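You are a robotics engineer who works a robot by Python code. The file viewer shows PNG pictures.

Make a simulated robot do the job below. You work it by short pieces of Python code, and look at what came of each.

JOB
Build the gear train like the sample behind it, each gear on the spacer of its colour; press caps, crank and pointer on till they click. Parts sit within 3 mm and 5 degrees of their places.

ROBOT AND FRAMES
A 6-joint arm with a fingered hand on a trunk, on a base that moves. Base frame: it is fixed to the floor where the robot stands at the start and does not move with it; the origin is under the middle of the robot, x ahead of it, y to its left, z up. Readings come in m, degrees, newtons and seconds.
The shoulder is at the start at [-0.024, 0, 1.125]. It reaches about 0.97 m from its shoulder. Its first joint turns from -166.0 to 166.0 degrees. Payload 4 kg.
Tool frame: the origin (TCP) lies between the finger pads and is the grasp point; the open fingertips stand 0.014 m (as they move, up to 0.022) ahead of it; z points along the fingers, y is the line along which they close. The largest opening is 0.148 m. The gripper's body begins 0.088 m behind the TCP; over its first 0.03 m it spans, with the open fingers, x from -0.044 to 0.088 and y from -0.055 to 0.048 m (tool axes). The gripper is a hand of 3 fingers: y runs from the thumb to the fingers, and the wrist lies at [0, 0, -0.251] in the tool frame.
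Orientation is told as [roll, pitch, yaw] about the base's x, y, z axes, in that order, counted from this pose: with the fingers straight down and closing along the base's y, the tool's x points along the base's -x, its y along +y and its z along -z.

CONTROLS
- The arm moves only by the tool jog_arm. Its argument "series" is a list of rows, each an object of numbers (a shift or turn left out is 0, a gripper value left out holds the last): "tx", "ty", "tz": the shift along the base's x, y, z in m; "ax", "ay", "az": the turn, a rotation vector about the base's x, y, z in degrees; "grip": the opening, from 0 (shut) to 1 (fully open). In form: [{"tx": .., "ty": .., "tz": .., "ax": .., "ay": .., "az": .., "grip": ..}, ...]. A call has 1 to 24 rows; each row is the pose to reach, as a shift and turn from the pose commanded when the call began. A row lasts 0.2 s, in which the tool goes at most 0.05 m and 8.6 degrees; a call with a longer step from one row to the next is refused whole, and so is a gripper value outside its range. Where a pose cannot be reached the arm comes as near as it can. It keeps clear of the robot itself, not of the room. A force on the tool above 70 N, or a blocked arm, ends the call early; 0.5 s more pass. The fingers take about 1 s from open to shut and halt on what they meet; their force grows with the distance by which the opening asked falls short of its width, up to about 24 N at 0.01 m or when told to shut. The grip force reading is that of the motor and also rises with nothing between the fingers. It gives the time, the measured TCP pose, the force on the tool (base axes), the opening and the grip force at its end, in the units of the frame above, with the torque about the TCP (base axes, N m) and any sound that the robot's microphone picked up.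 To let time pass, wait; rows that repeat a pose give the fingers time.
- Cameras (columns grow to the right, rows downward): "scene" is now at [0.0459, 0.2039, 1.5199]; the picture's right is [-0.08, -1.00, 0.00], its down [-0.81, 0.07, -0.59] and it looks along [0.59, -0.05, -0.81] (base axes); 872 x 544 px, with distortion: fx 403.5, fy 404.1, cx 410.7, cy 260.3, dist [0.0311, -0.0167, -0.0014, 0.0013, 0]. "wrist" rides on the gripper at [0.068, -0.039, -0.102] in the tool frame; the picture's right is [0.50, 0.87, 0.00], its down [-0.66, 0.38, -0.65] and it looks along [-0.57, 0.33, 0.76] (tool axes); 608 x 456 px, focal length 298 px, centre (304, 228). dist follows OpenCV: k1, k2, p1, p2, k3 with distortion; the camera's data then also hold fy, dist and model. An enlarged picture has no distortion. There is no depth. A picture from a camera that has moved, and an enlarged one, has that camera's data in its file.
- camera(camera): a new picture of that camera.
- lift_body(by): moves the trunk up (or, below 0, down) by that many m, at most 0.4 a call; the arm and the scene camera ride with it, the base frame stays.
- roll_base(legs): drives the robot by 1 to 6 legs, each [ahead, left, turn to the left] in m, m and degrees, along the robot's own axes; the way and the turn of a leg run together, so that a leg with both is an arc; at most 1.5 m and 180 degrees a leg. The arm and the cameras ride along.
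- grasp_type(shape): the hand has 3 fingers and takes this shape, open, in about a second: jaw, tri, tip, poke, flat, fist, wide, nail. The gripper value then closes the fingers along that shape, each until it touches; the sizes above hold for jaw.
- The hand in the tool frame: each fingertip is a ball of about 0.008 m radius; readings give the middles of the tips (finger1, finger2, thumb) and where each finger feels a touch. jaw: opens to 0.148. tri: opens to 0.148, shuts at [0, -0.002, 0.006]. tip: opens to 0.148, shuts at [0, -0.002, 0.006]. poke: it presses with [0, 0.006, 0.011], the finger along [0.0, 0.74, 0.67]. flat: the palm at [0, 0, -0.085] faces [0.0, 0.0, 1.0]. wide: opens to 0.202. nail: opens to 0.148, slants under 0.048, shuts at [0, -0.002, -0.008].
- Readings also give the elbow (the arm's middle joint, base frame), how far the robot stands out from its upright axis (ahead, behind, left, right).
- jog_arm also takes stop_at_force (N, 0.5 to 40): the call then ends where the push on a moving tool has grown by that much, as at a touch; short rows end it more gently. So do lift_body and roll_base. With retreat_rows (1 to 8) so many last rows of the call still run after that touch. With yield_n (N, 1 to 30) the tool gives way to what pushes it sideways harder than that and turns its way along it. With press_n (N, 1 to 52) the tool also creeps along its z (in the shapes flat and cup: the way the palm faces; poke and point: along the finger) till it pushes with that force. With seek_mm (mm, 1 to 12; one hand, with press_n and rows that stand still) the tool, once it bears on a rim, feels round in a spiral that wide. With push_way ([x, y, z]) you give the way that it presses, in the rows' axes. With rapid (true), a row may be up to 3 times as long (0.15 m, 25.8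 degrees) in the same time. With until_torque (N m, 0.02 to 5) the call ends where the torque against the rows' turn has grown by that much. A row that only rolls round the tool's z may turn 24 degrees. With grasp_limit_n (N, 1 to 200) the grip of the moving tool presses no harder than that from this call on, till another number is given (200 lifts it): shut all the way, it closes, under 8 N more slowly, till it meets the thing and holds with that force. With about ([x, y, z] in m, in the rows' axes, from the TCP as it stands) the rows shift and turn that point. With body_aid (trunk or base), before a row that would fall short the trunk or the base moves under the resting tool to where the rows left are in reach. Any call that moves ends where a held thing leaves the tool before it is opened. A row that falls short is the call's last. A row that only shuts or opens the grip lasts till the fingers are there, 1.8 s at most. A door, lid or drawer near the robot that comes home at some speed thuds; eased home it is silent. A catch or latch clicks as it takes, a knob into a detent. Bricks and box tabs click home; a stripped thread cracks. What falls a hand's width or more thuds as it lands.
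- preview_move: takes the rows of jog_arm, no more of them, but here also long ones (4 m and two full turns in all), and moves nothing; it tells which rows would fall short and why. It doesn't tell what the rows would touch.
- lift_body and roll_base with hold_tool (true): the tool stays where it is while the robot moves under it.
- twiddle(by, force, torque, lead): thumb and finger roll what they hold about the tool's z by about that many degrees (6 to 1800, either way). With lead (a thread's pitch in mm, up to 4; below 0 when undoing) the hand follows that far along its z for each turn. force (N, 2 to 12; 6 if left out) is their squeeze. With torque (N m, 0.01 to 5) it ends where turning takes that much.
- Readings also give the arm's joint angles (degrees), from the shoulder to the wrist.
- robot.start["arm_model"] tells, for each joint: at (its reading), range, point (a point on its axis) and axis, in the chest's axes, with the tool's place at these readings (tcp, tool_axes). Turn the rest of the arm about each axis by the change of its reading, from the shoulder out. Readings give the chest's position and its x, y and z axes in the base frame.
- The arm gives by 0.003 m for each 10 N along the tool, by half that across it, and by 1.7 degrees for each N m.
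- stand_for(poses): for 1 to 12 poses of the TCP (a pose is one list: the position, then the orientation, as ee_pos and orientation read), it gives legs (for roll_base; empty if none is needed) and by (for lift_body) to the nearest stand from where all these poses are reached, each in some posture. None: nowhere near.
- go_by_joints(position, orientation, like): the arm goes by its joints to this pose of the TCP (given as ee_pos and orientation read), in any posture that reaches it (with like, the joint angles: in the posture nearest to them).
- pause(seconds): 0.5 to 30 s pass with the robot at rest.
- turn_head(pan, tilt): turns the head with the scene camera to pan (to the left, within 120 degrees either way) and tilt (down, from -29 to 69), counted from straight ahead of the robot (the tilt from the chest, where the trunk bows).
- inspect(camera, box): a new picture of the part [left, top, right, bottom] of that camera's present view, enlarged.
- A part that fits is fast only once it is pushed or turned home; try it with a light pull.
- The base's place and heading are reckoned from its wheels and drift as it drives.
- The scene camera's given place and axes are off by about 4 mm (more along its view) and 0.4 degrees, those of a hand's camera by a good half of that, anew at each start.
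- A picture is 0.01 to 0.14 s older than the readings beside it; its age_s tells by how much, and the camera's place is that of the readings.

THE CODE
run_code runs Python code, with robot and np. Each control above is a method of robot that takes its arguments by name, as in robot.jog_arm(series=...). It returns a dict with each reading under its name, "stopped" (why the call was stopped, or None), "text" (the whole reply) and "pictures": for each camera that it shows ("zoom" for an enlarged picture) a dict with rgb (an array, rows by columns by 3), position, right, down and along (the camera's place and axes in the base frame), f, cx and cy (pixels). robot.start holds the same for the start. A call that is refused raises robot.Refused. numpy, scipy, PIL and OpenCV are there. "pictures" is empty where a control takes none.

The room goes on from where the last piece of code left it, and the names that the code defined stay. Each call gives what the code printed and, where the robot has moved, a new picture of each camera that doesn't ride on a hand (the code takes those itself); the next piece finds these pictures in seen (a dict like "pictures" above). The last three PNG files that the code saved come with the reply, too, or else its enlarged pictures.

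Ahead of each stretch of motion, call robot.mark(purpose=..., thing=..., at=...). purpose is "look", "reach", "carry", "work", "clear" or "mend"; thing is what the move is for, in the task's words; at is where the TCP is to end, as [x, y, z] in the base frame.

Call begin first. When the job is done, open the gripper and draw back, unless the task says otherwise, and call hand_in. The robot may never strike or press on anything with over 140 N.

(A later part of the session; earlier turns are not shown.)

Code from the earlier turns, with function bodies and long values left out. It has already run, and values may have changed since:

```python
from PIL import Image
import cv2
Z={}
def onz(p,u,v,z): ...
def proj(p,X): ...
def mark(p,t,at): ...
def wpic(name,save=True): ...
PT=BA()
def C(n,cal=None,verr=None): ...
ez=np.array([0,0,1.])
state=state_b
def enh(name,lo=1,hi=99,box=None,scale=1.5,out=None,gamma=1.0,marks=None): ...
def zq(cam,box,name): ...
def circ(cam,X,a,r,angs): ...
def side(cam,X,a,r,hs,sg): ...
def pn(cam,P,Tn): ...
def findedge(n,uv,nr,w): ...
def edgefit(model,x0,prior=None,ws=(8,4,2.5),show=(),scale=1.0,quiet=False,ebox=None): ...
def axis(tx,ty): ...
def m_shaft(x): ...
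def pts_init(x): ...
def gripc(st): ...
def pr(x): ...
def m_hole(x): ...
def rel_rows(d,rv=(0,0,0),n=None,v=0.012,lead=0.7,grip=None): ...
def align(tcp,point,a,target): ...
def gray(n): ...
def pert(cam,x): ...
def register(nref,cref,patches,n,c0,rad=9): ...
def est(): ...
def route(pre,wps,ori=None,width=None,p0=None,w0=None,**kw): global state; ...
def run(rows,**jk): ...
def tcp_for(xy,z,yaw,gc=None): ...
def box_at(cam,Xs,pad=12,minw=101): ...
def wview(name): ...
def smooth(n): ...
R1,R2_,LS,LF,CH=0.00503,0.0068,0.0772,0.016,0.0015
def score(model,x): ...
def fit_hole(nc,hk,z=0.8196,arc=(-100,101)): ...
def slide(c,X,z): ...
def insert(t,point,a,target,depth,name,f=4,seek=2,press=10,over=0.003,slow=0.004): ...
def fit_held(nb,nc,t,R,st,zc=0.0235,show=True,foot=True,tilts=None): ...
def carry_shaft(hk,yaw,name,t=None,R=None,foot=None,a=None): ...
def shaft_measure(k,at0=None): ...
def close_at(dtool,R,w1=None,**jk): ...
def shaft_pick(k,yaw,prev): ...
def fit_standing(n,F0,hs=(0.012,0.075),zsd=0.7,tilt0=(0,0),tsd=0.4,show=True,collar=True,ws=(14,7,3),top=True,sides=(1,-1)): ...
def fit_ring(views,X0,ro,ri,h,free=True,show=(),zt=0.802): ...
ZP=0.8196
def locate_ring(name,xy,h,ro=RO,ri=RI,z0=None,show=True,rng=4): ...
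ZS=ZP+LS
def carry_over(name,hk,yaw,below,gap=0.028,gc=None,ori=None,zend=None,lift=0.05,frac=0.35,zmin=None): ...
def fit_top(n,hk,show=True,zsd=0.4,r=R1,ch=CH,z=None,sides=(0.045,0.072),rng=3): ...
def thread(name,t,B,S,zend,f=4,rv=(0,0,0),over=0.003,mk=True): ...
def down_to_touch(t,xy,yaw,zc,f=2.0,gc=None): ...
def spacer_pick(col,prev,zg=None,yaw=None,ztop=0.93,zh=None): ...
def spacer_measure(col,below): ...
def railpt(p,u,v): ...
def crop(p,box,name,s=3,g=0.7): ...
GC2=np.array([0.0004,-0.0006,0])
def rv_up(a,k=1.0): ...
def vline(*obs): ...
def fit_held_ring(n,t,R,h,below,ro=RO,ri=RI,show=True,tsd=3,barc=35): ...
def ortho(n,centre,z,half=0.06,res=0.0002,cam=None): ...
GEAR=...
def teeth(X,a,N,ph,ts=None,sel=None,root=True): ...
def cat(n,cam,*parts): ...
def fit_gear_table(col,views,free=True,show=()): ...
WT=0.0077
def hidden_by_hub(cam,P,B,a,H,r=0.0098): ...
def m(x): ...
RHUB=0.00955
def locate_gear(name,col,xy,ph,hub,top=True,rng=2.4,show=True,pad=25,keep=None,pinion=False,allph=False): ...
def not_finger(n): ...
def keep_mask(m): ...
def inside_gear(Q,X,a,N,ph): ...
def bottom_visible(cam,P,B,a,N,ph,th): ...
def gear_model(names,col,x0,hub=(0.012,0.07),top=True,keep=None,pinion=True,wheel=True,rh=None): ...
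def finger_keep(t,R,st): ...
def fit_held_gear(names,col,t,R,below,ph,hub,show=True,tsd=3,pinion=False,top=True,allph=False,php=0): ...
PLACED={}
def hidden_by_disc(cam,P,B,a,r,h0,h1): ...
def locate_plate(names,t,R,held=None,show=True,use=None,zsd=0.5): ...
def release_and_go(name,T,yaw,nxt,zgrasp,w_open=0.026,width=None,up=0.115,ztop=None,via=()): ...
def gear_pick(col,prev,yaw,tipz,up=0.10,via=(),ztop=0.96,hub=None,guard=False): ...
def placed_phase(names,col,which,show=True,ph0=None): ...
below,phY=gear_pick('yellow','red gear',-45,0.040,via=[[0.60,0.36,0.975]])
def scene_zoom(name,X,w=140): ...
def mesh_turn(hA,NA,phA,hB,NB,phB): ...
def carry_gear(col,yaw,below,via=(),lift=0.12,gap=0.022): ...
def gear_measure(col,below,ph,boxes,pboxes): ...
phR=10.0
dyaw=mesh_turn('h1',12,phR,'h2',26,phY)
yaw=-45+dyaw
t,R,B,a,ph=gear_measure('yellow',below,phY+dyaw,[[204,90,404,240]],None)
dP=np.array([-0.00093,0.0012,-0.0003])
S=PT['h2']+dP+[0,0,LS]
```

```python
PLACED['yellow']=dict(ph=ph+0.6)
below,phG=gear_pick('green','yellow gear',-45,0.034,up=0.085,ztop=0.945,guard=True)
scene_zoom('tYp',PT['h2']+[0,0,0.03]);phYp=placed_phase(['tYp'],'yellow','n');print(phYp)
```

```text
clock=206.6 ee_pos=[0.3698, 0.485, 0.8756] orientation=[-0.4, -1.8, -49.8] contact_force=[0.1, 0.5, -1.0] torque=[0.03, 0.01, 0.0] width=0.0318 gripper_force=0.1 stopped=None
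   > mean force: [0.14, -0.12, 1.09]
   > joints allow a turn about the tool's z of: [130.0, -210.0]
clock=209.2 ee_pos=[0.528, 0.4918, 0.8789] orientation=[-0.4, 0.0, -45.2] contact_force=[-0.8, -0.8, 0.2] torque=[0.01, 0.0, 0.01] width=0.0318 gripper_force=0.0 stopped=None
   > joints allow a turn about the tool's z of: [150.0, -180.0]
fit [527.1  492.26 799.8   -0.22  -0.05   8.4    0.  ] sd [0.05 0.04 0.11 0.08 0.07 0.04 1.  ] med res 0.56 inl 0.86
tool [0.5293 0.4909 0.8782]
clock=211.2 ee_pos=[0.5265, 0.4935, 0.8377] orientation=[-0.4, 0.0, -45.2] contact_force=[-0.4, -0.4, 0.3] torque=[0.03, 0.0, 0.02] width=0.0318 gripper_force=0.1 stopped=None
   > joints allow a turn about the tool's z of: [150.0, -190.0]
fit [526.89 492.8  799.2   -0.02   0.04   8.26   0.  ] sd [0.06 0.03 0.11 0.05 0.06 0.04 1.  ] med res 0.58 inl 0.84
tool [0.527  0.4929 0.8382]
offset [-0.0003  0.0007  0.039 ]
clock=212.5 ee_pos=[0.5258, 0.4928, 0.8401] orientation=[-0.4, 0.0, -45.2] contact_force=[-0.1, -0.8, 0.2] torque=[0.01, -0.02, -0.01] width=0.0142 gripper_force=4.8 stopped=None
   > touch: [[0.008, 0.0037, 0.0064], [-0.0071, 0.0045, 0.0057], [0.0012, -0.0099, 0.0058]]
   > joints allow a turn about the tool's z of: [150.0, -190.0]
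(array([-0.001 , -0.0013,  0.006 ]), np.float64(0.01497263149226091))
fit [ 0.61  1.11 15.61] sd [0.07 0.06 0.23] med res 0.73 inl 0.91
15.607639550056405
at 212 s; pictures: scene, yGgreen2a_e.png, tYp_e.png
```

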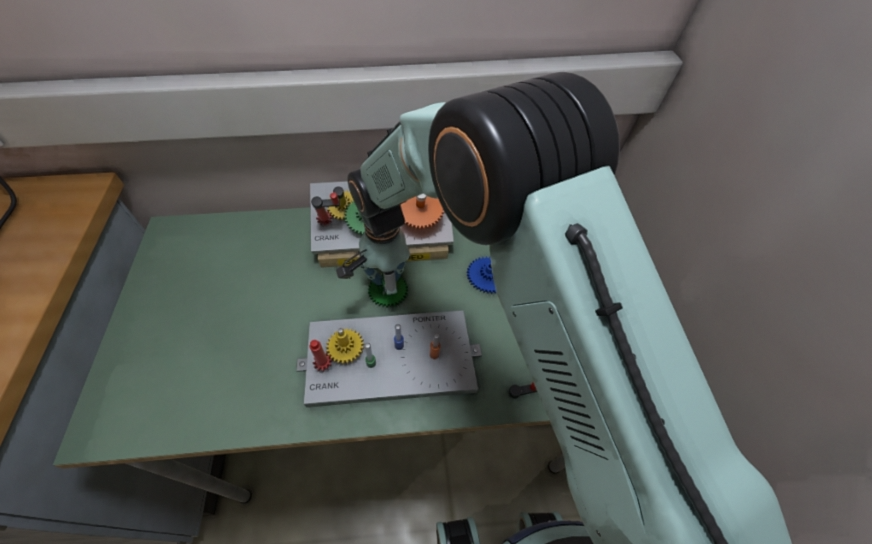

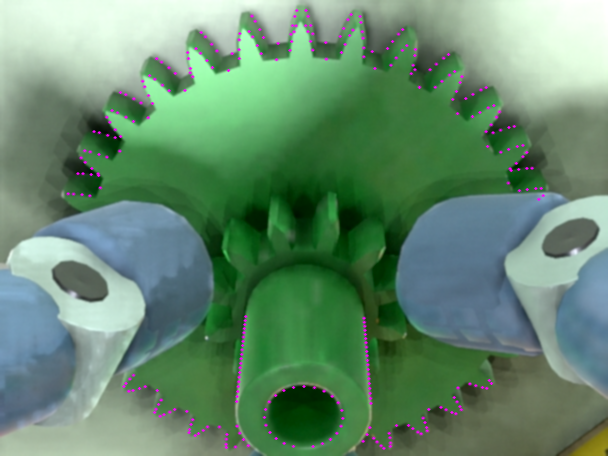

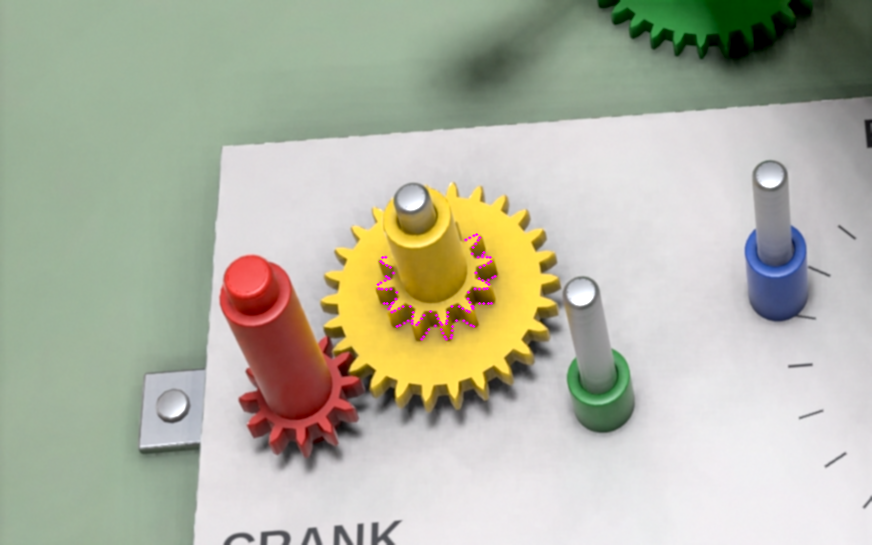

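```python
def carry_gear(col,yaw,below,via=(),lift=0.12,gap=0.022,turn=(0.15,0.9)):
    g=GEAR[col];p=est();T=tcp_for(PT[g['hk']][:2],ZS+gap+below,yaw,GC2)
    mark('carry',col+' gear to its shaft',[T[0],T[1],ZP+g['sp']+below])
    rows=route([dict(tz=0.003),dict(tz=0.009),dict(tz=0.02)],[p+[0,0,lift],*[[v[0],v[1],T[2]+0.008] for v in via],T],yaw,rad=0.05,v=0.04,p0=p,turn=turn)
    return run(rows)
y0=state['orientation'][2];rot=45;rot+=mesh_turn('h2',12,phYp,'h3',32,phG+rot);print(rot)
carry_gear('green',y0+rot,below,lift=0.125,turn=(0.25,0.95))
t,R,B,a,ph=gear_measure('green',below,phG+rot,[[194,75,414,240]],None)
```

```text
48.335152265886165
clock=215.6 ee_pos=[0.3689, 0.4287, 0.9572] orientation=[0.1, 0.2, 3.2] contact_force=[-0.2, -0.6, -1.6] torque=[0.04, 0.01, -0.03] width=0.0139 gripper_force=5.0 stopped=None
   > touch: [[0.008, 0.0028, 0.0065], [-0.0086, 0.004, 0.0058], [0.0007, -0.0105, 0.0058]]
   > joints allow a turn about the tool's z of: [190.0, -150.0]
fit [367.36 428.78 917.39   0.6   -2.04  54.79  -1.8 ] sd [0.06 0.05 0.13 0.08 0.09 0.05 5.  ] med res 0.64 inl 0.75
prior [-0.8301 -1.128  -1.2221  0.2002 -0.6816  0.    ]
B [0.3674 0.4288 0.9174] below 0.03930068526775066 0.0384657804002278
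at 216 s; pictures: scene, yHgreen.png, yHgreeng0_e.png
```

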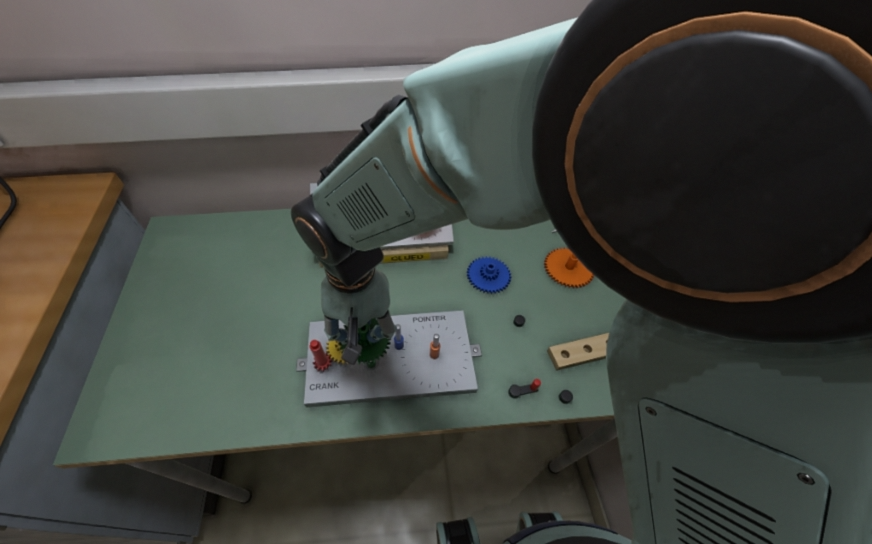

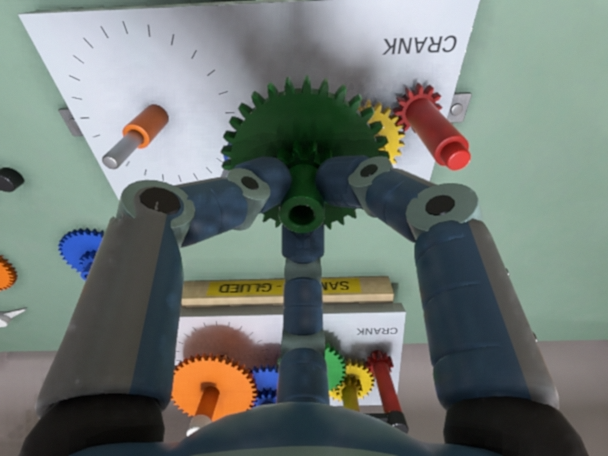

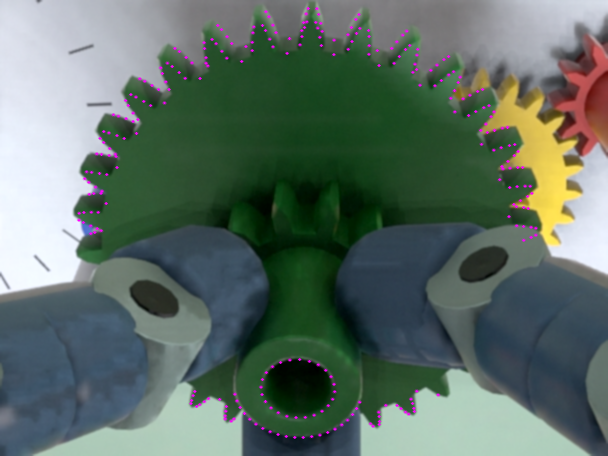

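```python
zq('wrist',[80,90,200,180],'yHp1');zq('wrist',[375,80,495,175],'yHp2')
dP=locate_plate(['yHp1','yHp2'],t,R,held=[(B,a,0.043,0,0.008)]);print(dP)
trim=mesh_turn('h2',12,phYp,'h3',32,ph);print('turn',trim,'offset',(PT['h3']+dP-B)[:2])
```

```text
points 100
fit [-1.52  0.33  0.79] sd [0.03 0.02 0.06] med res 0.77 inl 0.84
[-0.0015  0.0003  0.0008]
turn 1.80445789504307 offset [ 0.0006 -0.0015]
at 216 s; pictures: yHp1_e.png, yHp2_e.png
```

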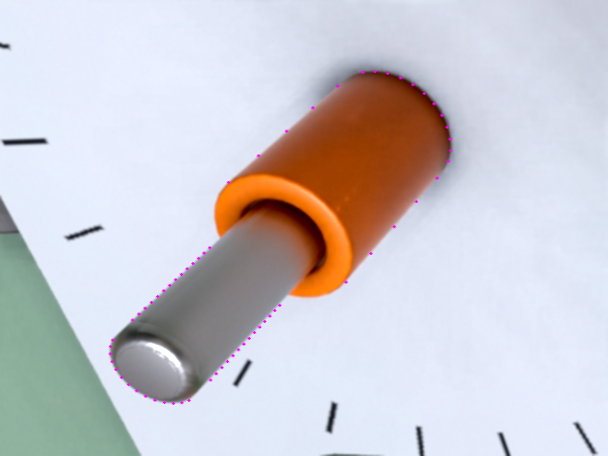

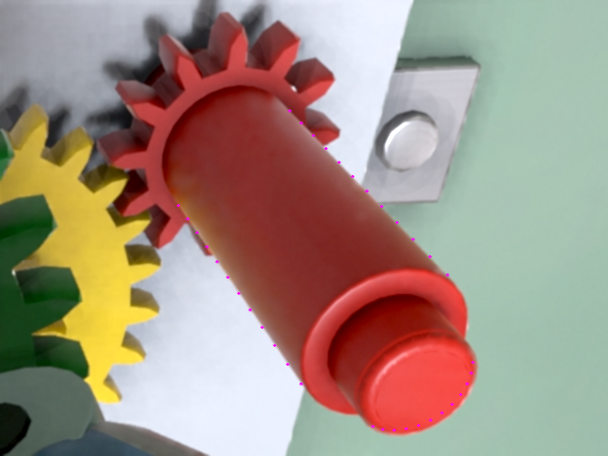

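```python
S=PT['h3']+dP+[0,0,LS]
left=thread('green gear down the third shaft',t,B,S,ZP+0.020+dP[2],rv=rv_up(a,0.9)+[0,0,trim])
wpic('yG5');scene_zoom('tG5',PT['h3']+[0,0,0.03]);enh('tG5',scale=1,gamma=0.8)
```

```text
clock=219.7 ee_pos=[0.3697, 0.4281, 0.879] orientation=[-1.8, -0.6, 4.9] contact_force=[-0.6, 0.3, 3.8] torque=[0.03, 0.01, 0.02] width=0.0139 gripper_force=5.7 stopped=None
   > touch: [[0.008, 0.0026, 0.0064], [-0.008, 0.0045, 0.0063], [0.0016, -0.0103, 0.0051]]
   > joints allow a turn about the tool's z of: [180.0, -150.0]
left to go -0.0017
at 220 s; pictures: scene, yG5.png, tG5_e.png
```

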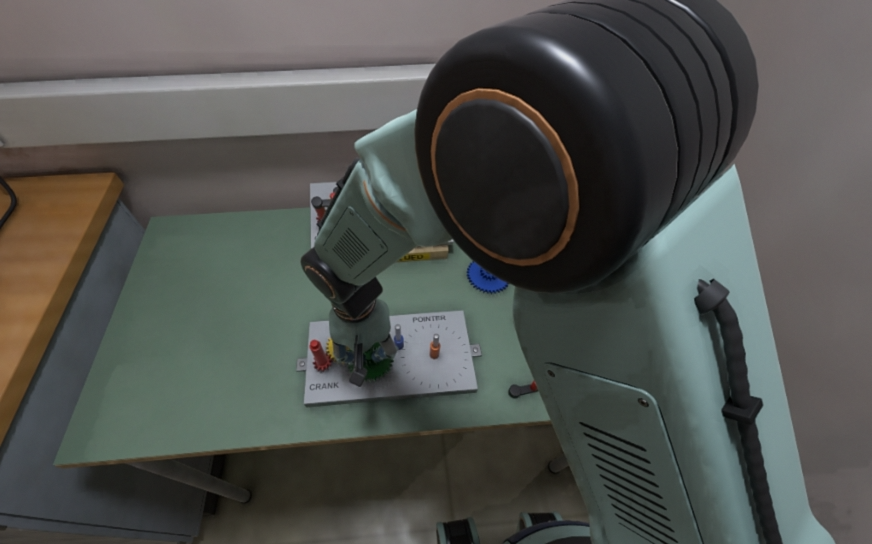

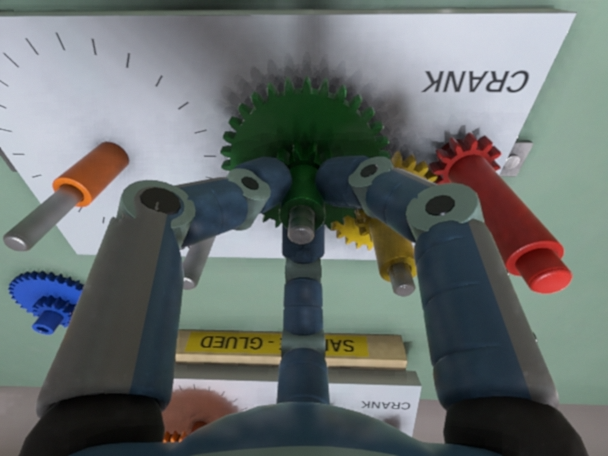

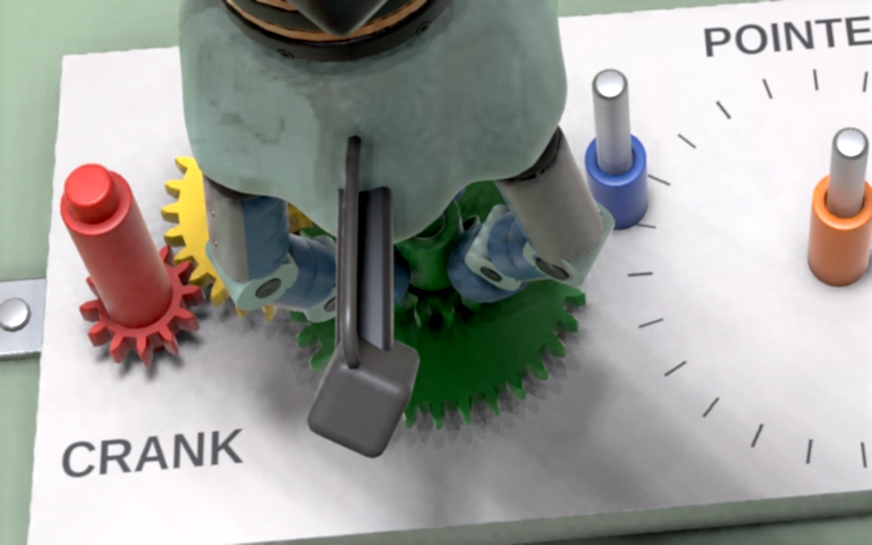

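```python
PLACED['green']=dict(ph=ph+trim)
below,phB=gear_pick('blue','green gear',-45,0.030,up=0.085,ztop=0.94)
scene_zoom('tGp',PT['h3']+[0,0,0.03]);phGp=placed_phase(['tGp'],'green','n');print(phGp)
```

```text
clock=220.6 ee_pos=[0.3699, 0.4277, 0.8779] orientation=[-1.8, -0.6, 4.9] contact_force=[0.0, -0.7, -0.1] torque=[-0.01, 0.0, 0.04] width=0.032 gripper_force=0.0 stopped=None
   > mean force: [0.14, 0.17, 1.28]
   > joints allow a turn about the tool's z of: [180.0, -150.0]
clock=223.8 ee_pos=[0.6668, 0.3259, 0.8659] orientation=[0.1, 0.4, -44.6] contact_force=[-0.1, 0.3, -0.6] torque=[-0.01, -0.02, 0.01] width=0.032 gripper_force=0.0 stopped=None
   > joints allow a turn about the tool's z of: [180.0, -160.0]
fit [667.62 327.52 800.21  -0.45   0.     1.67   0.  ] sd [0.05 0.03 0.11 0.09 0.04 0.03 1.  ] med res 0.49 inl 0.91
tool [0.668  0.3255 0.8666]
clock=224.9 ee_pos=[0.6668, 0.3286, 0.8364] orientation=[0.1, 0.4, -44.6] contact_force=[0.7, -0.3, -0.6] torque=[0.03, -0.01, -0.01] width=0.032 gripper_force=0.1 stopped=None
   > joints allow a turn about the tool's z of: [180.0, -160.0]
fit [666.93 327.72 798.5   -0.03   0.02   1.65   0.  ] sd [0.07 0.03 0.11 0.06 0.05 0.03 1.  ] med res 0.49 inl 0.92
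tool [0.6679 0.3284 0.8351]
offset [-0.0003 -0.0006  0.0366]
clock=226.3 ee_pos=[0.6669, 0.3285, 0.8365] orientation=[0.1, 0.4, -44.6] contact_force=[0.1, -0.7, -0.1] torque=[0.0, -0.01, -0.01] width=0.0136 gripper_force=5.3 stopped=None
   > touch: [[0.0083, 0.0028, 0.0058], [-0.0081, 0.0033, 0.0063], [0.0, -0.01, 0.0061]]
   > joints allow a turn about the tool's z of: [180.0, -160.0]
(array([ 0.0008, -0.0005,  0.0058]), np.float64(0.014510402688300852))
fit [ 1.06  0.56 18.94] sd [0.06 0.06 0.23] med res 0.75 inl 0.91
18.94192770201545
at 226 s; pictures: scene, yGblue2a_e.png, tGp_e.png
```

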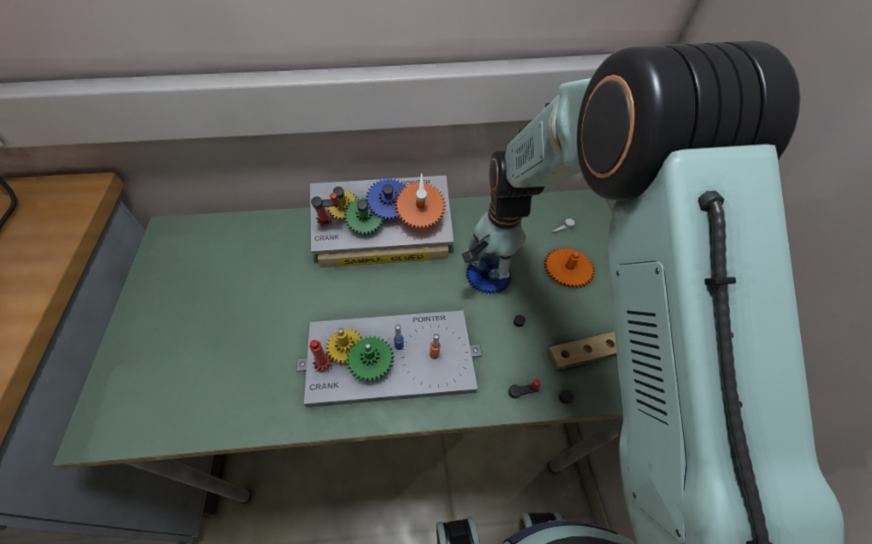

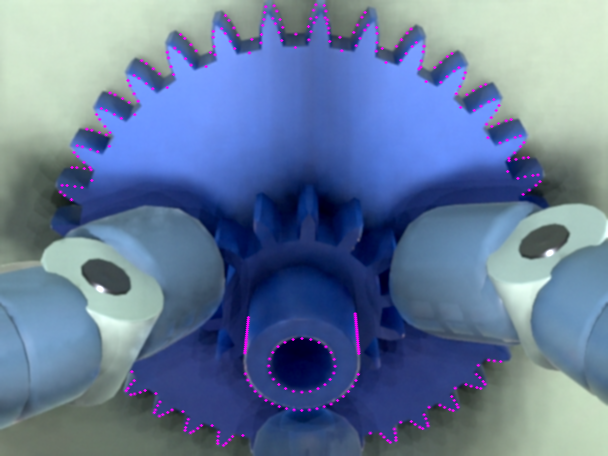

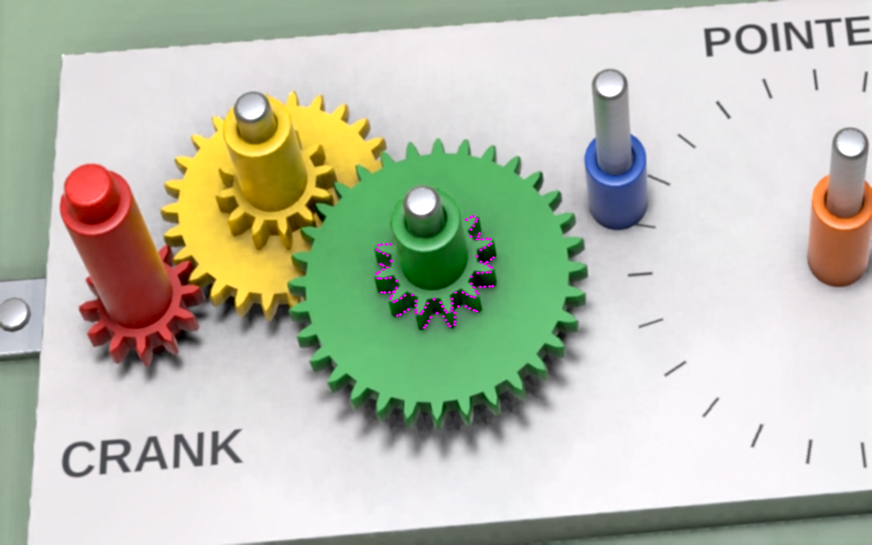

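```python
y0=state['orientation'][2];rot=2;rot+=mesh_turn('h3',12,phGp,'h4',36,phB+rot);print(rot)
carry_gear('blue',y0+rot,below,lift=0.125)
t,R,B,a,ph=gear_measure('blue',below,phB+rot,[[184,65,424,245]],None)
c=C('yHblue');print([(k,proj(c,PT[k]+[0,0,0.06])) for k in('h1','h2','h3','h5')])
```

```text
4.263285703738767
clock=229.6 ee_pos=[0.4242, 0.4001, 0.9555] orientation=[0.2, -0.1, -40.9] contact_force=[-1.1, -0.3, -1.3] torque=[-0.02, 0.0, 0.04] width=0.0135 gripper_force=7.4 stopped=None
   > touch: [[0.009, 0.0027, 0.0058], [-0.0081, 0.0031, 0.0059], [0.0001, -0.0102, 0.0058]]
   > joints allow a turn about the tool's z of: [150.0, -190.0]
fit [422.16 401.84 919.06   0.34  -1.67   4.03  -1.88] sd [0.06 0.04 0.11 0.08 0.1  0.05 5.  ] med res 0.53 inl 0.77
prior [-1.9004  0.2073 -0.6149  0.1145 -0.5575  0.    ]
B [0.4222 0.4018 0.9191] below 0.03656246536195806 0.03614035667773624
[('h1', array([ 515.7507, -173.965 ])), ('h2', array([452.7791,  -7.3888])), ('h3', array([335.0173,  20.5213])), ('h5', array([216.9413, 176.3966]))]
at 230 s; pictures: scene, yHblue.png, yHblueg0_e.png
```

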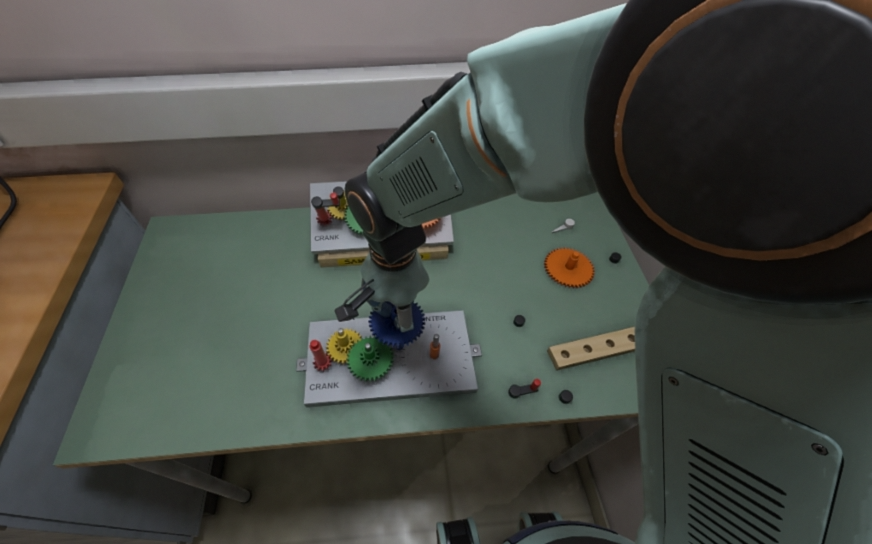

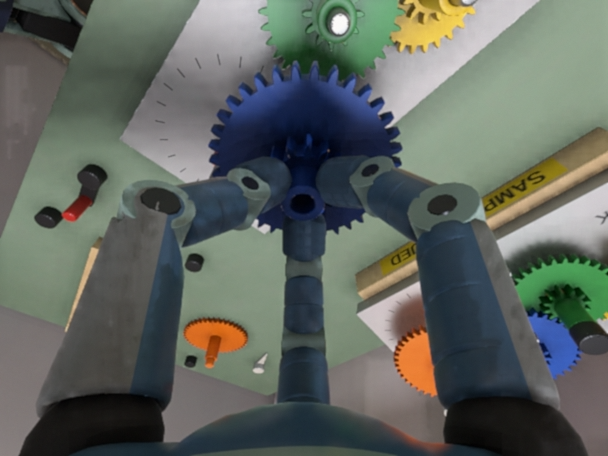

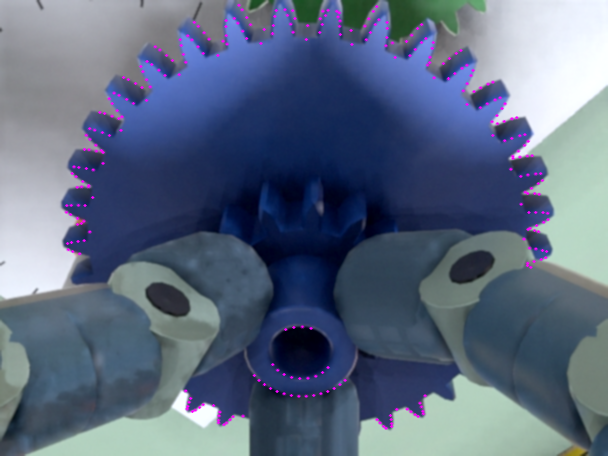

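```python
zq('wrist',[280,0,385,79],'yHp1');cam=C('yHp1')
def m(x):
    F=PT['h3']+x/1000
    return cat('yHp1',cam,circ(cam,F+ez*(LS-CH),ez,R1,np.r_[90:271:10]),circ(cam,F+ez*0.065,ez,RHUB,np.r_[100:261:10]))
x=max([np.array([dx,dy,0]) for dx in np.arange(-3,3.1,.3) for dy in np.arange(-3,3.1,.3)],key=lambda x:score(m,x))
x=edgefit(m,x,prior=lambda x:[x[2]/0.5],ws=(4,2.5),show=['yHp1']);dP=x/1000
trim=mesh_turn('h3',12,phGp,'h4',36,ph);print('turn',trim,'offset',(PT['h4']+dP-B)[:2])
```

```text
fit [ 0.37  1.16 -4.08] sd [0.14 0.07 0.78] med res 0.7 inl 0.81
turn 1.8834873447193345 offset [0.0025 0.0012]
at 230 s; pictures: yHp1_e.png
```

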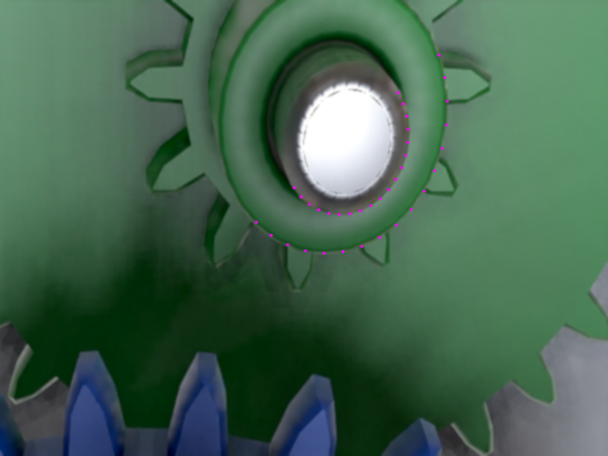

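```python
def m(x):
    F=PT['h3']+np.r_[x[:2]/1000,0]
    return cat('yHp1',cam,circ(cam,F+ez*(LS-CH),ez,R1,np.r_[90:271:10]),circ(cam,F+ez*LS,ez,x[2]/1000,np.r_[0:360:15]))
x=max([np.array([dx,dy,3.4]) for dx in np.arange(-3,3.1,.2) for dy in np.arange(-3,3.1,.2)],key=lambda x:score(m,x))
x=edgefit(m,x,prior=lambda x:[(x[2]-3.4)/0.5],ws=(4,2.5),show=['yHp1']);dP=np.r_[x[:2]/1000,0]
zq('wrist',[250,0,480,100],'yHp2');cam2=C('yHp2');Bg=PT['h3']+ez*0.020;ph0=PLACED['green']['ph']
P,T=teeth(Bg+ez*WT,ez,32,ph0);uv=proj(cam2,P);mk=~hidden_by_disc(cam2,P,B,a,0.048,0,0.008)&(uv[:,1]>5)&(uv[:,0]>5)&(uv[:,0]<603)
def m2(x):
    P,T=teeth(Bg+x[:3]/1000+ez*WT,ez,32,x[3]);return [('yHp2',cam2,P[mk],T[mk])]
x2=max([np.r_[dx,dy,0,ph0+p] for dx in np.arange(-3,3.1,.5) for dy in np.arange(-3,3.1,.5) for p in np.arange(-3,3.1,1)],key=lambda x:score(m2,x))
x2=edgefit(m2,x2,prior=lambda x:[x[2]/0.7],ws=(3,2),show=['yHp2'])
```

```text
fit [-0.34  0.83  3.66] sd [0.01 0.02 0.01] med res 0.32 inl 1.0
fit [-0.21  0.61  0.8  56.47] sd [0.04 0.05 0.26 0.04] med res 0.39 inl 0.86
at 230 s; pictures: yHp1_e.png, yHp2_e.png
```

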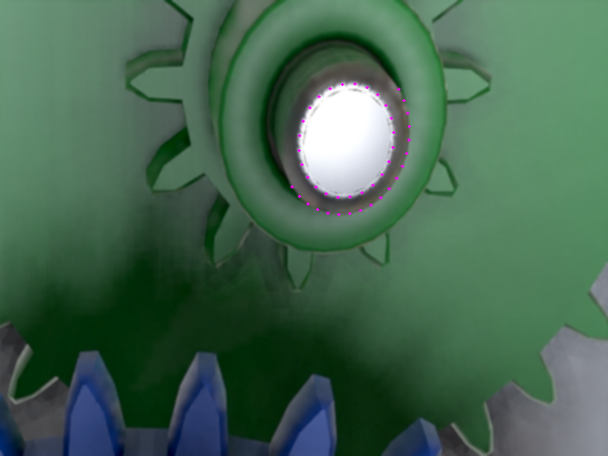

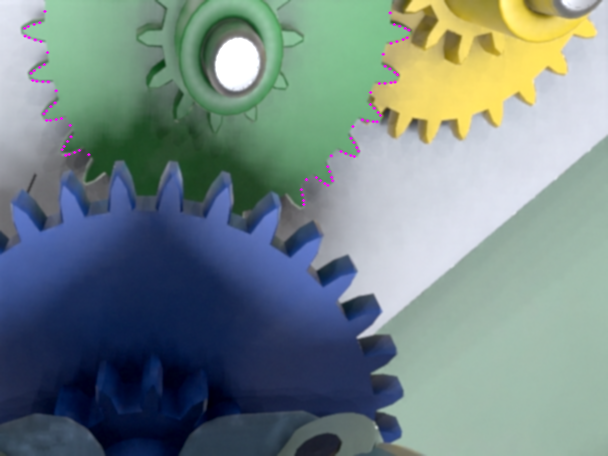

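```python
dP=np.array([-0.0004,0.0008,0.0003]);S=PT['h4']+dP+[0,0,LS]
left=thread('blue gear down the fourth shaft',t,B,S,ZP+0.030+dP[2],rv=rv_up(a,0.9)+[0,0,trim])
wpic('yB5');scene_zoom('tB5',PT['h4']+[0,0,0.03]);enh('tB5',scale=1,gamma=0.8)
```

```text
clock=233.6 ee_pos=[0.4259, 0.4028, 0.8867] orientation=[-0.8, -1.2, -39.2] contact_force=[0.0, -0.1, -0.6] torque=[-0.01, 0.0, 0.01] width=0.0129 gripper_force=7.5 stopped=stopped in row 12: the force on the tool changed by as much as was asked; the commanded pose now lies on the row's line, as far along as the tool got
   > touch: [[0.0083, 0.0035, 0.0063], [-0.0072, 0.0028, 0.006], [-0.0001, -0.01, 0.0065]]
   > joints allow a turn about the tool's z of: [150.0, -190.0]
   > stopped in row 12: the force on the tool changed by as much as was asked; the commanded pose now lies on the row's line, as far along as the tool got
left to go -0.0003
at 234 s; pictures: scene, yB5.png, tB5_e.png
```

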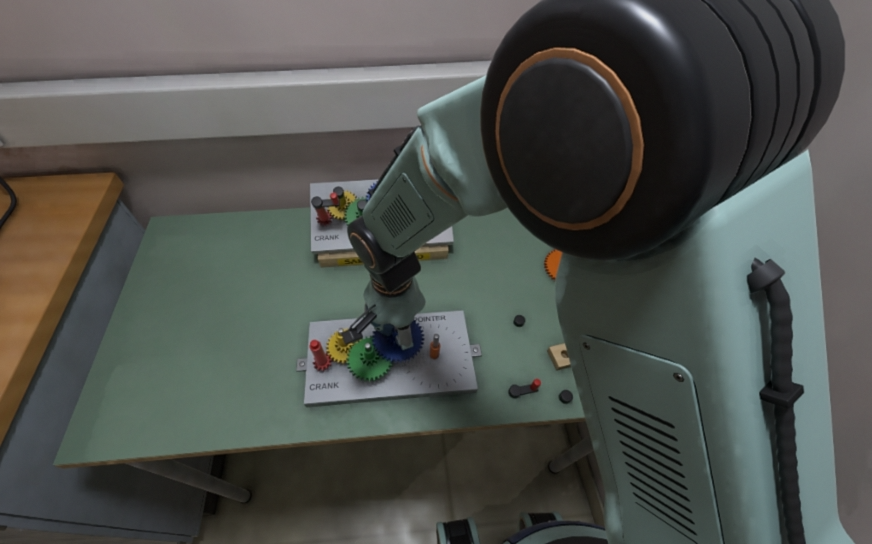

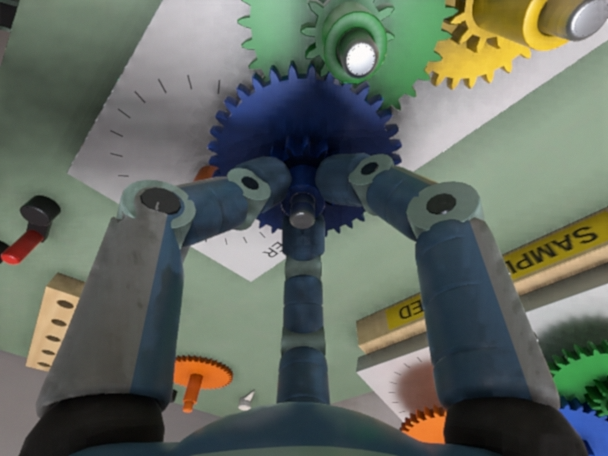

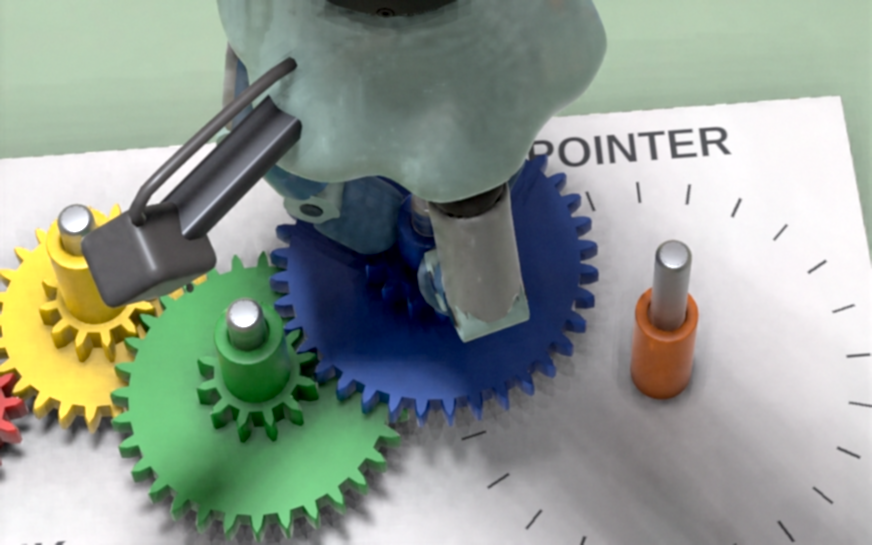

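```python
PLACED['blue']=dict(ph=ph+trim)
below,phO=gear_pick('orange','blue gear',-10,0.030,up=0.08,ztop=0.94)
scene_zoom('tBp',PT['h4']+[0,0,0.04]);phBp=placed_phase(['tBp'],'blue','n');print(phBp)
```

```text
clock=234.7 ee_pos=[0.4259, 0.4029, 0.8866] orientation=[-0.8, -1.2, -39.2] contact_force=[-0.6, -0.1, 0.6] torque=[0.04, -0.01, 0.01] width=0.0316 gripper_force=0.0 stopped=None
   > mean force: [-0.02, 0.05, 0.28]
   > joints allow a turn about the tool's z of: [150.0, -190.0]
clock=238.4 ee_pos=[0.773, 0.1853, 0.8841] orientation=[-0.2, 0.0, -9.7] contact_force=[0.2, -0.1, 0.2] torque=[0.01, 0.0, 0.02] width=0.0308 gripper_force=0.0 stopped=None
   > joints allow a turn about the tool's z of: [230.0, -100.0]
fit [772.06 186.11 799.43  -0.02  -0.     1.33   0.  ] sd [0.04 0.03 0.11 0.05 0.04 0.02 1.  ] med res 0.34 inl 0.95
tool [0.773  0.1854 0.8831]
clock=239.7 ee_pos=[0.7724, 0.1887, 0.8365] orientation=[-0.2, 0.0, -9.7] contact_force=[0.2, 0.6, -0.1] torque=[-0.02, 0.01, -0.02] width=0.0308 gripper_force=0.0 stopped=None
   > joints allow a turn about the tool's z of: [230.0, -100.0]
fit [771.33 186.87 798.92   0.     0.12   1.44   0.  ] sd [0.05 0.03 0.09 0.04 0.07 0.03 1.  ] med res 0.42 inl 0.9
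tool [0.7719 0.1887 0.8359]
offset [ 0.     -0.0011  0.037 ]
clock=241.2 ee_pos=[0.7728, 0.1871, 0.8355] orientation=[-0.2, -0.1, -9.7] contact_force=[1.0, 0.1, 0.3] torque=[0.02, 0.02, 0.04] width=0.0126 gripper_force=5.0 stopped=None
   > touch: [[0.0088, 0.0042, 0.0057], [-0.0077, 0.0039, 0.0068], [-0.0003, -0.0096, 0.0062]]
   > joints allow a turn about the tool's z of: [230.0, -100.0]
(array([ 0.0009, -0.0004,  0.0064]), np.float64(0.014974724206086257))
fit [ 0.49  1.03 12.86] sd [0.05 0.05 0.15] med res 0.69 inl 0.95
12.864485213963619
at 241 s; pictures: scene, yGorange2a_e.png, tBp_e.png
```

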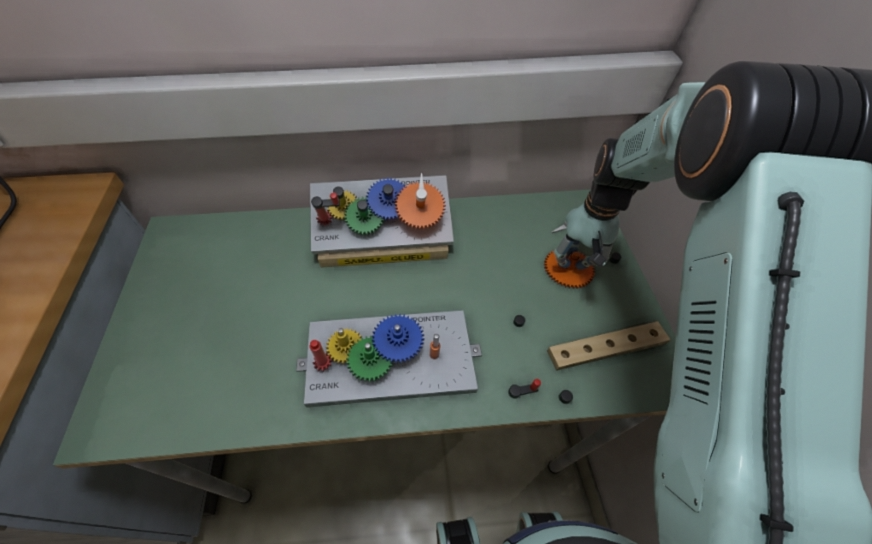

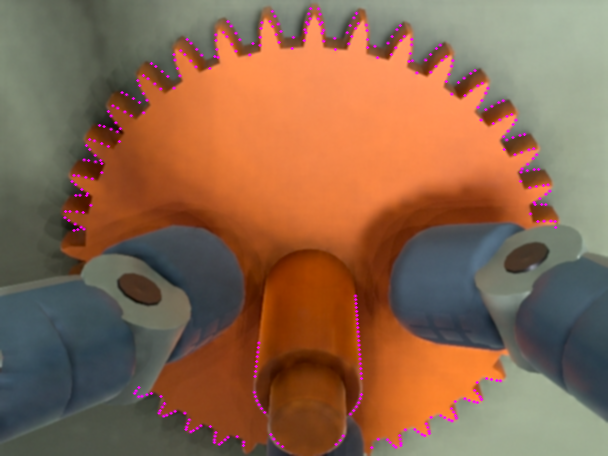

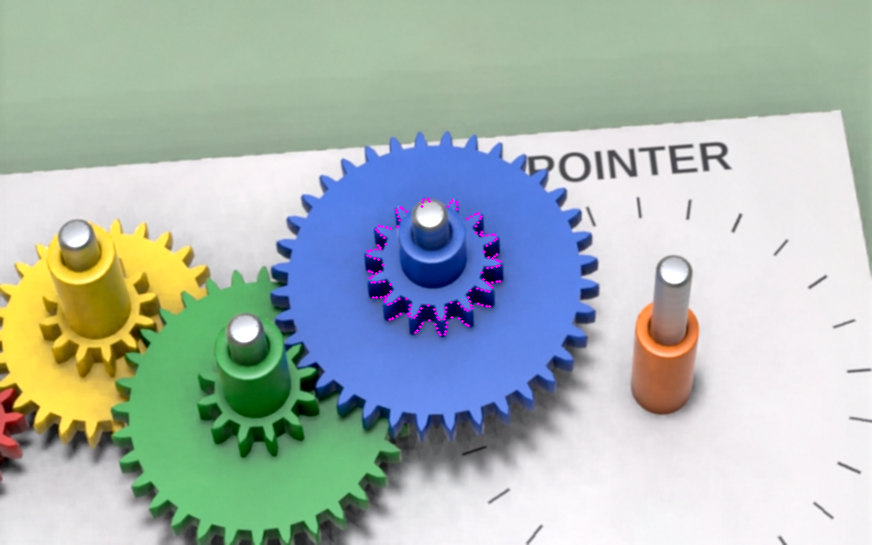

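```python
y0=state['orientation'][2];rot=6;rot+=mesh_turn('h4',14,phBp,'h5',40,phO+rot)+1.5;print(rot)
carry_gear('orange',y0+rot,below,lift=0.125)
t,R,B,a,ph=gear_measure('orange',below,phO+rot-1.2,[[174,55,434,250]],None)
c=C('yHorange');print([(k,proj(c,PT[k]+[0,0,0.06])) for k in('h1','h2','h3','h4')])
```

```text
7.451916193004518
clock=245.1 ee_pos=[0.4414, 0.3352, 0.9569] orientation=[0.0, 0.0, -2.4] contact_force=[-0.1, -0.1, -0.7] torque=[0.01, 0.0, -0.01] width=0.0137 gripper_force=6.2 stopped=None
   > touch: [[0.0096, 0.0028, 0.0063], [-0.0083, 0.0021, 0.006], [0.0, -0.0098, 0.0055]]
   > joints allow a turn about the tool's z of: [200.0, -140.0]
fit [438.69 334.85 920.17   1.31  -0.48   7.93   0.24] sd [0.06 0.05 0.11 0.08 0.09 0.04 5.  ] med res 0.61 inl 0.86
prior [-1.1673 -1.0311  0.5593  0.4382 -0.1613  0.    ]
B [0.4387 0.3348 0.9202] below 0.036048067043504384 0.03644576332522359
[('h1', array([655.5323,  88.537 ])), ('h2', array([560.3205, 142.9268])), ('h3', array([500.3256, 101.4235])), ('h4', array([403.901 , 158.9133]))]
at 245 s; pictures: scene, yHorange.png, yHorangeg0_e.png
```

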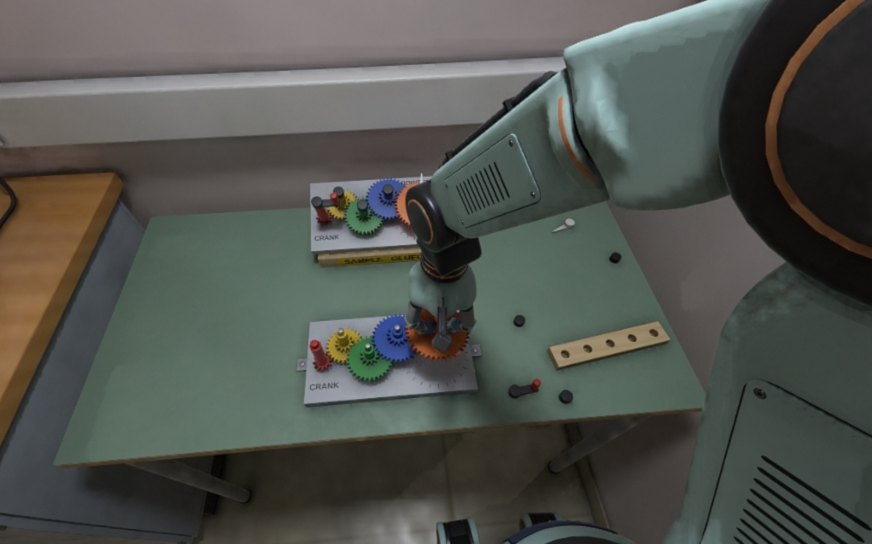

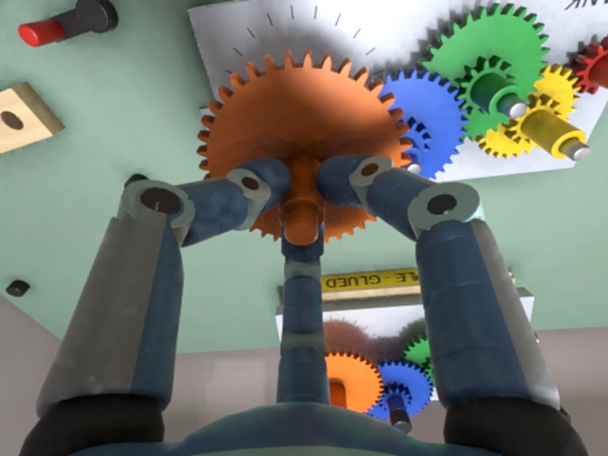

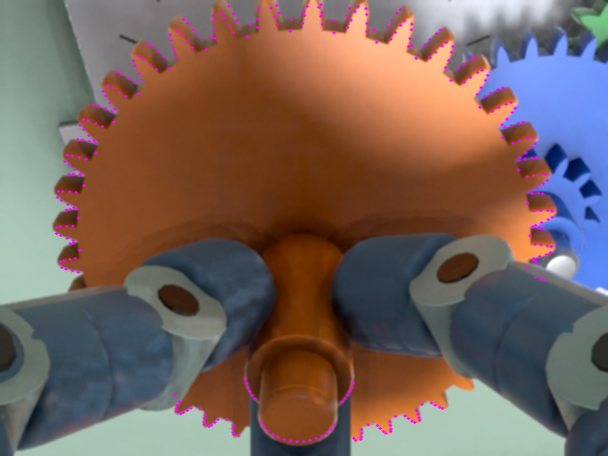

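```python
zq('wrist',[465,55,600,165],'yHp1')
dP1=locate_plate(['yHp1'],t,R,held=[(B,a,0.053,0,0.008)],use=('h2','h3'),zsd=0.2);print(dP1)
# dial marks: geometry from the head picture, then fit in the wrist picture
cb=C('tB');tk=[(304,129),(344,130),(382,141),(417,160),(446,188),(467,221),(479,259),(481,298),(471,336),(451,371),(422,400),(384,419),(343,428),(299,425),(257,413),(220,390),(192,359),(172,323),(164,284)]
h5b=onz(cb,322.3,271.7,ZP);TK=np.array([onz(cb,u,v,ZP) for u,v in tk])-h5b;rr=np.linalg.norm(TK[:,:2],axis=1);an=np.degrees(np.arctan2(TK[:,1],TK[:,0]));print(rr.mean(),rr.std(),np.round(an%15,1))
RT=rr.mean();A0=np.mean(an%15)
zq('wrist',[185,0,405,110],'yHp2');cam=C('yHp2')
g=cv2.GaussianBlur(cv2.cvtColor(Z['yHp2']['rgb'],cv2.COLOR_RGB2GRAY).astype(np.float32),(0,0),0.8);dark=np.maximum(cv2.medianBlur(g.astype(np.uint8),21).astype(float)-g-8,0);ds=[];mk=[]
for k in range(24):
    X=PT['h5']+RT*np.array([np.cos(np.radians(A0+15*k)),np.sin(np.radians(A0+15*k)),0]);u,v=proj(cam,X)
    if not(22<u<586 and 22<v<434) or hidden_by_disc(cam,X[None],B,a,0.060,0,0.008)[0]: continue
    yy,xx=np.mgrid[int(v)-21:int(v)+22,int(u)-21:int(u)+22];w=dark[yy,xx];uu,vv=(w*xx).sum()/w.sum(),(w*yy).sum()/w.sum()
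    ds.append(onz(cam,uu,vv,ZP)-X);mk.append((uu,vv))
print(np.array(ds)*1000);dP2=np.median(ds,0);enh('yHp2',scale=1,marks=[(np.array(mk),(255,0,255))])
trim=mesh_turn('h4',14,phBp,'h5',40,ph);print('turn',trim,'offset',(PT['h5']+dP2-B)[:2])
```

```text
points 70
fit [-1.23 -0.12  0.86] sd [0.02 0.21 0.22] med res 0.73 inl 0.72
[-0.0012 -0.0001  0.0009]
0.05848443082785821 0.00018563873115892004 [5.6 5.5 5.6 5.7 5.5 5.6 5.4 5.5 5.6 5.5 5.6 5.5 5.8 5.5 5.4 5.2 5.2 5.2 5.2]
[[-1.0709  0.0209 -0.0372]
 [-0.9423 -0.1125 -0.0372]
 [-0.8836 -0.1334 -0.0372]
 [-1.0485 -0.3093 -0.0372]
 [-0.9909 -0.2898 -0.0372]
 [-1.0778 -0.4922 -0.0372]]
turn -0.5429918731351471 offset [0.0026 0.0015]
at 245 s; pictures: yHp1_e.png, yHp2_e.png
```

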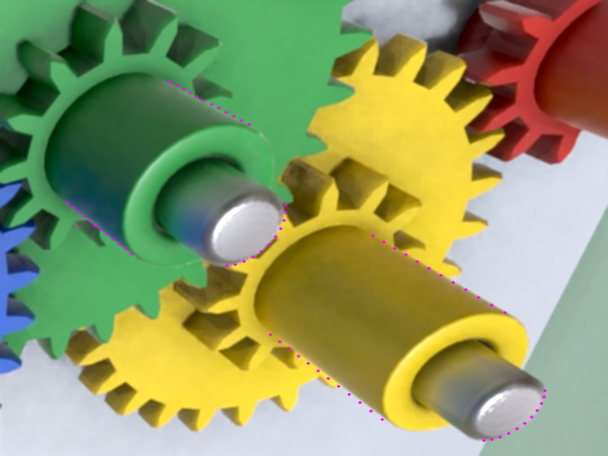

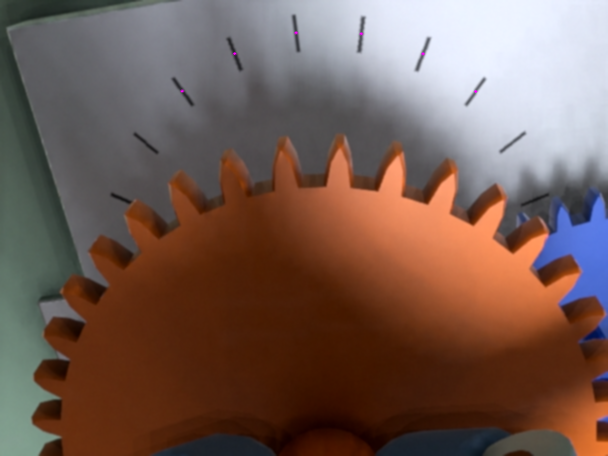

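```python
dP=np.array([-0.0011,-0.0002,0.0004]);S=PT['h5']+dP+[0,0,LS]
left=thread('orange gear down the pointer shaft',t,B,S,ZP+0.040+dP[2],rv=rv_up(a,0.9)+[0,0,trim])
wpic('yO5');scene_zoom('tO5',PT['h4']+[0,0,0.03]);enh('tO5',scale=1,gamma=0.8)
```

```text
clock=248.7 ee_pos=[0.4437, 0.3381, 0.8963] orientation=[-0.3, -1.1, -2.8] contact_force=[0.6, -0.1, 1.2] torque=[0.02, 0.0, -0.01] width=0.0139 gripper_force=7.2 stopped=stopped in row 11: the force on the tool changed by as much as was asked; the commanded pose now lies on the row's line, as far along as the tool got
   > touch: [[0.0084, 0.0032, 0.0043], [-0.0084, 0.0026, 0.0062], [-0.0002, -0.0098, 0.0058]]
   > joints allow a turn about the tool's z of: [190.0, -150.0]
   > stopped in row 11: the force on the tool changed by as much as was asked; the commanded pose now lies on the row's line, as far along as the tool got
left to go -0.0002
at 249 s; pictures: scene, yO5.png, tO5_e.png
```

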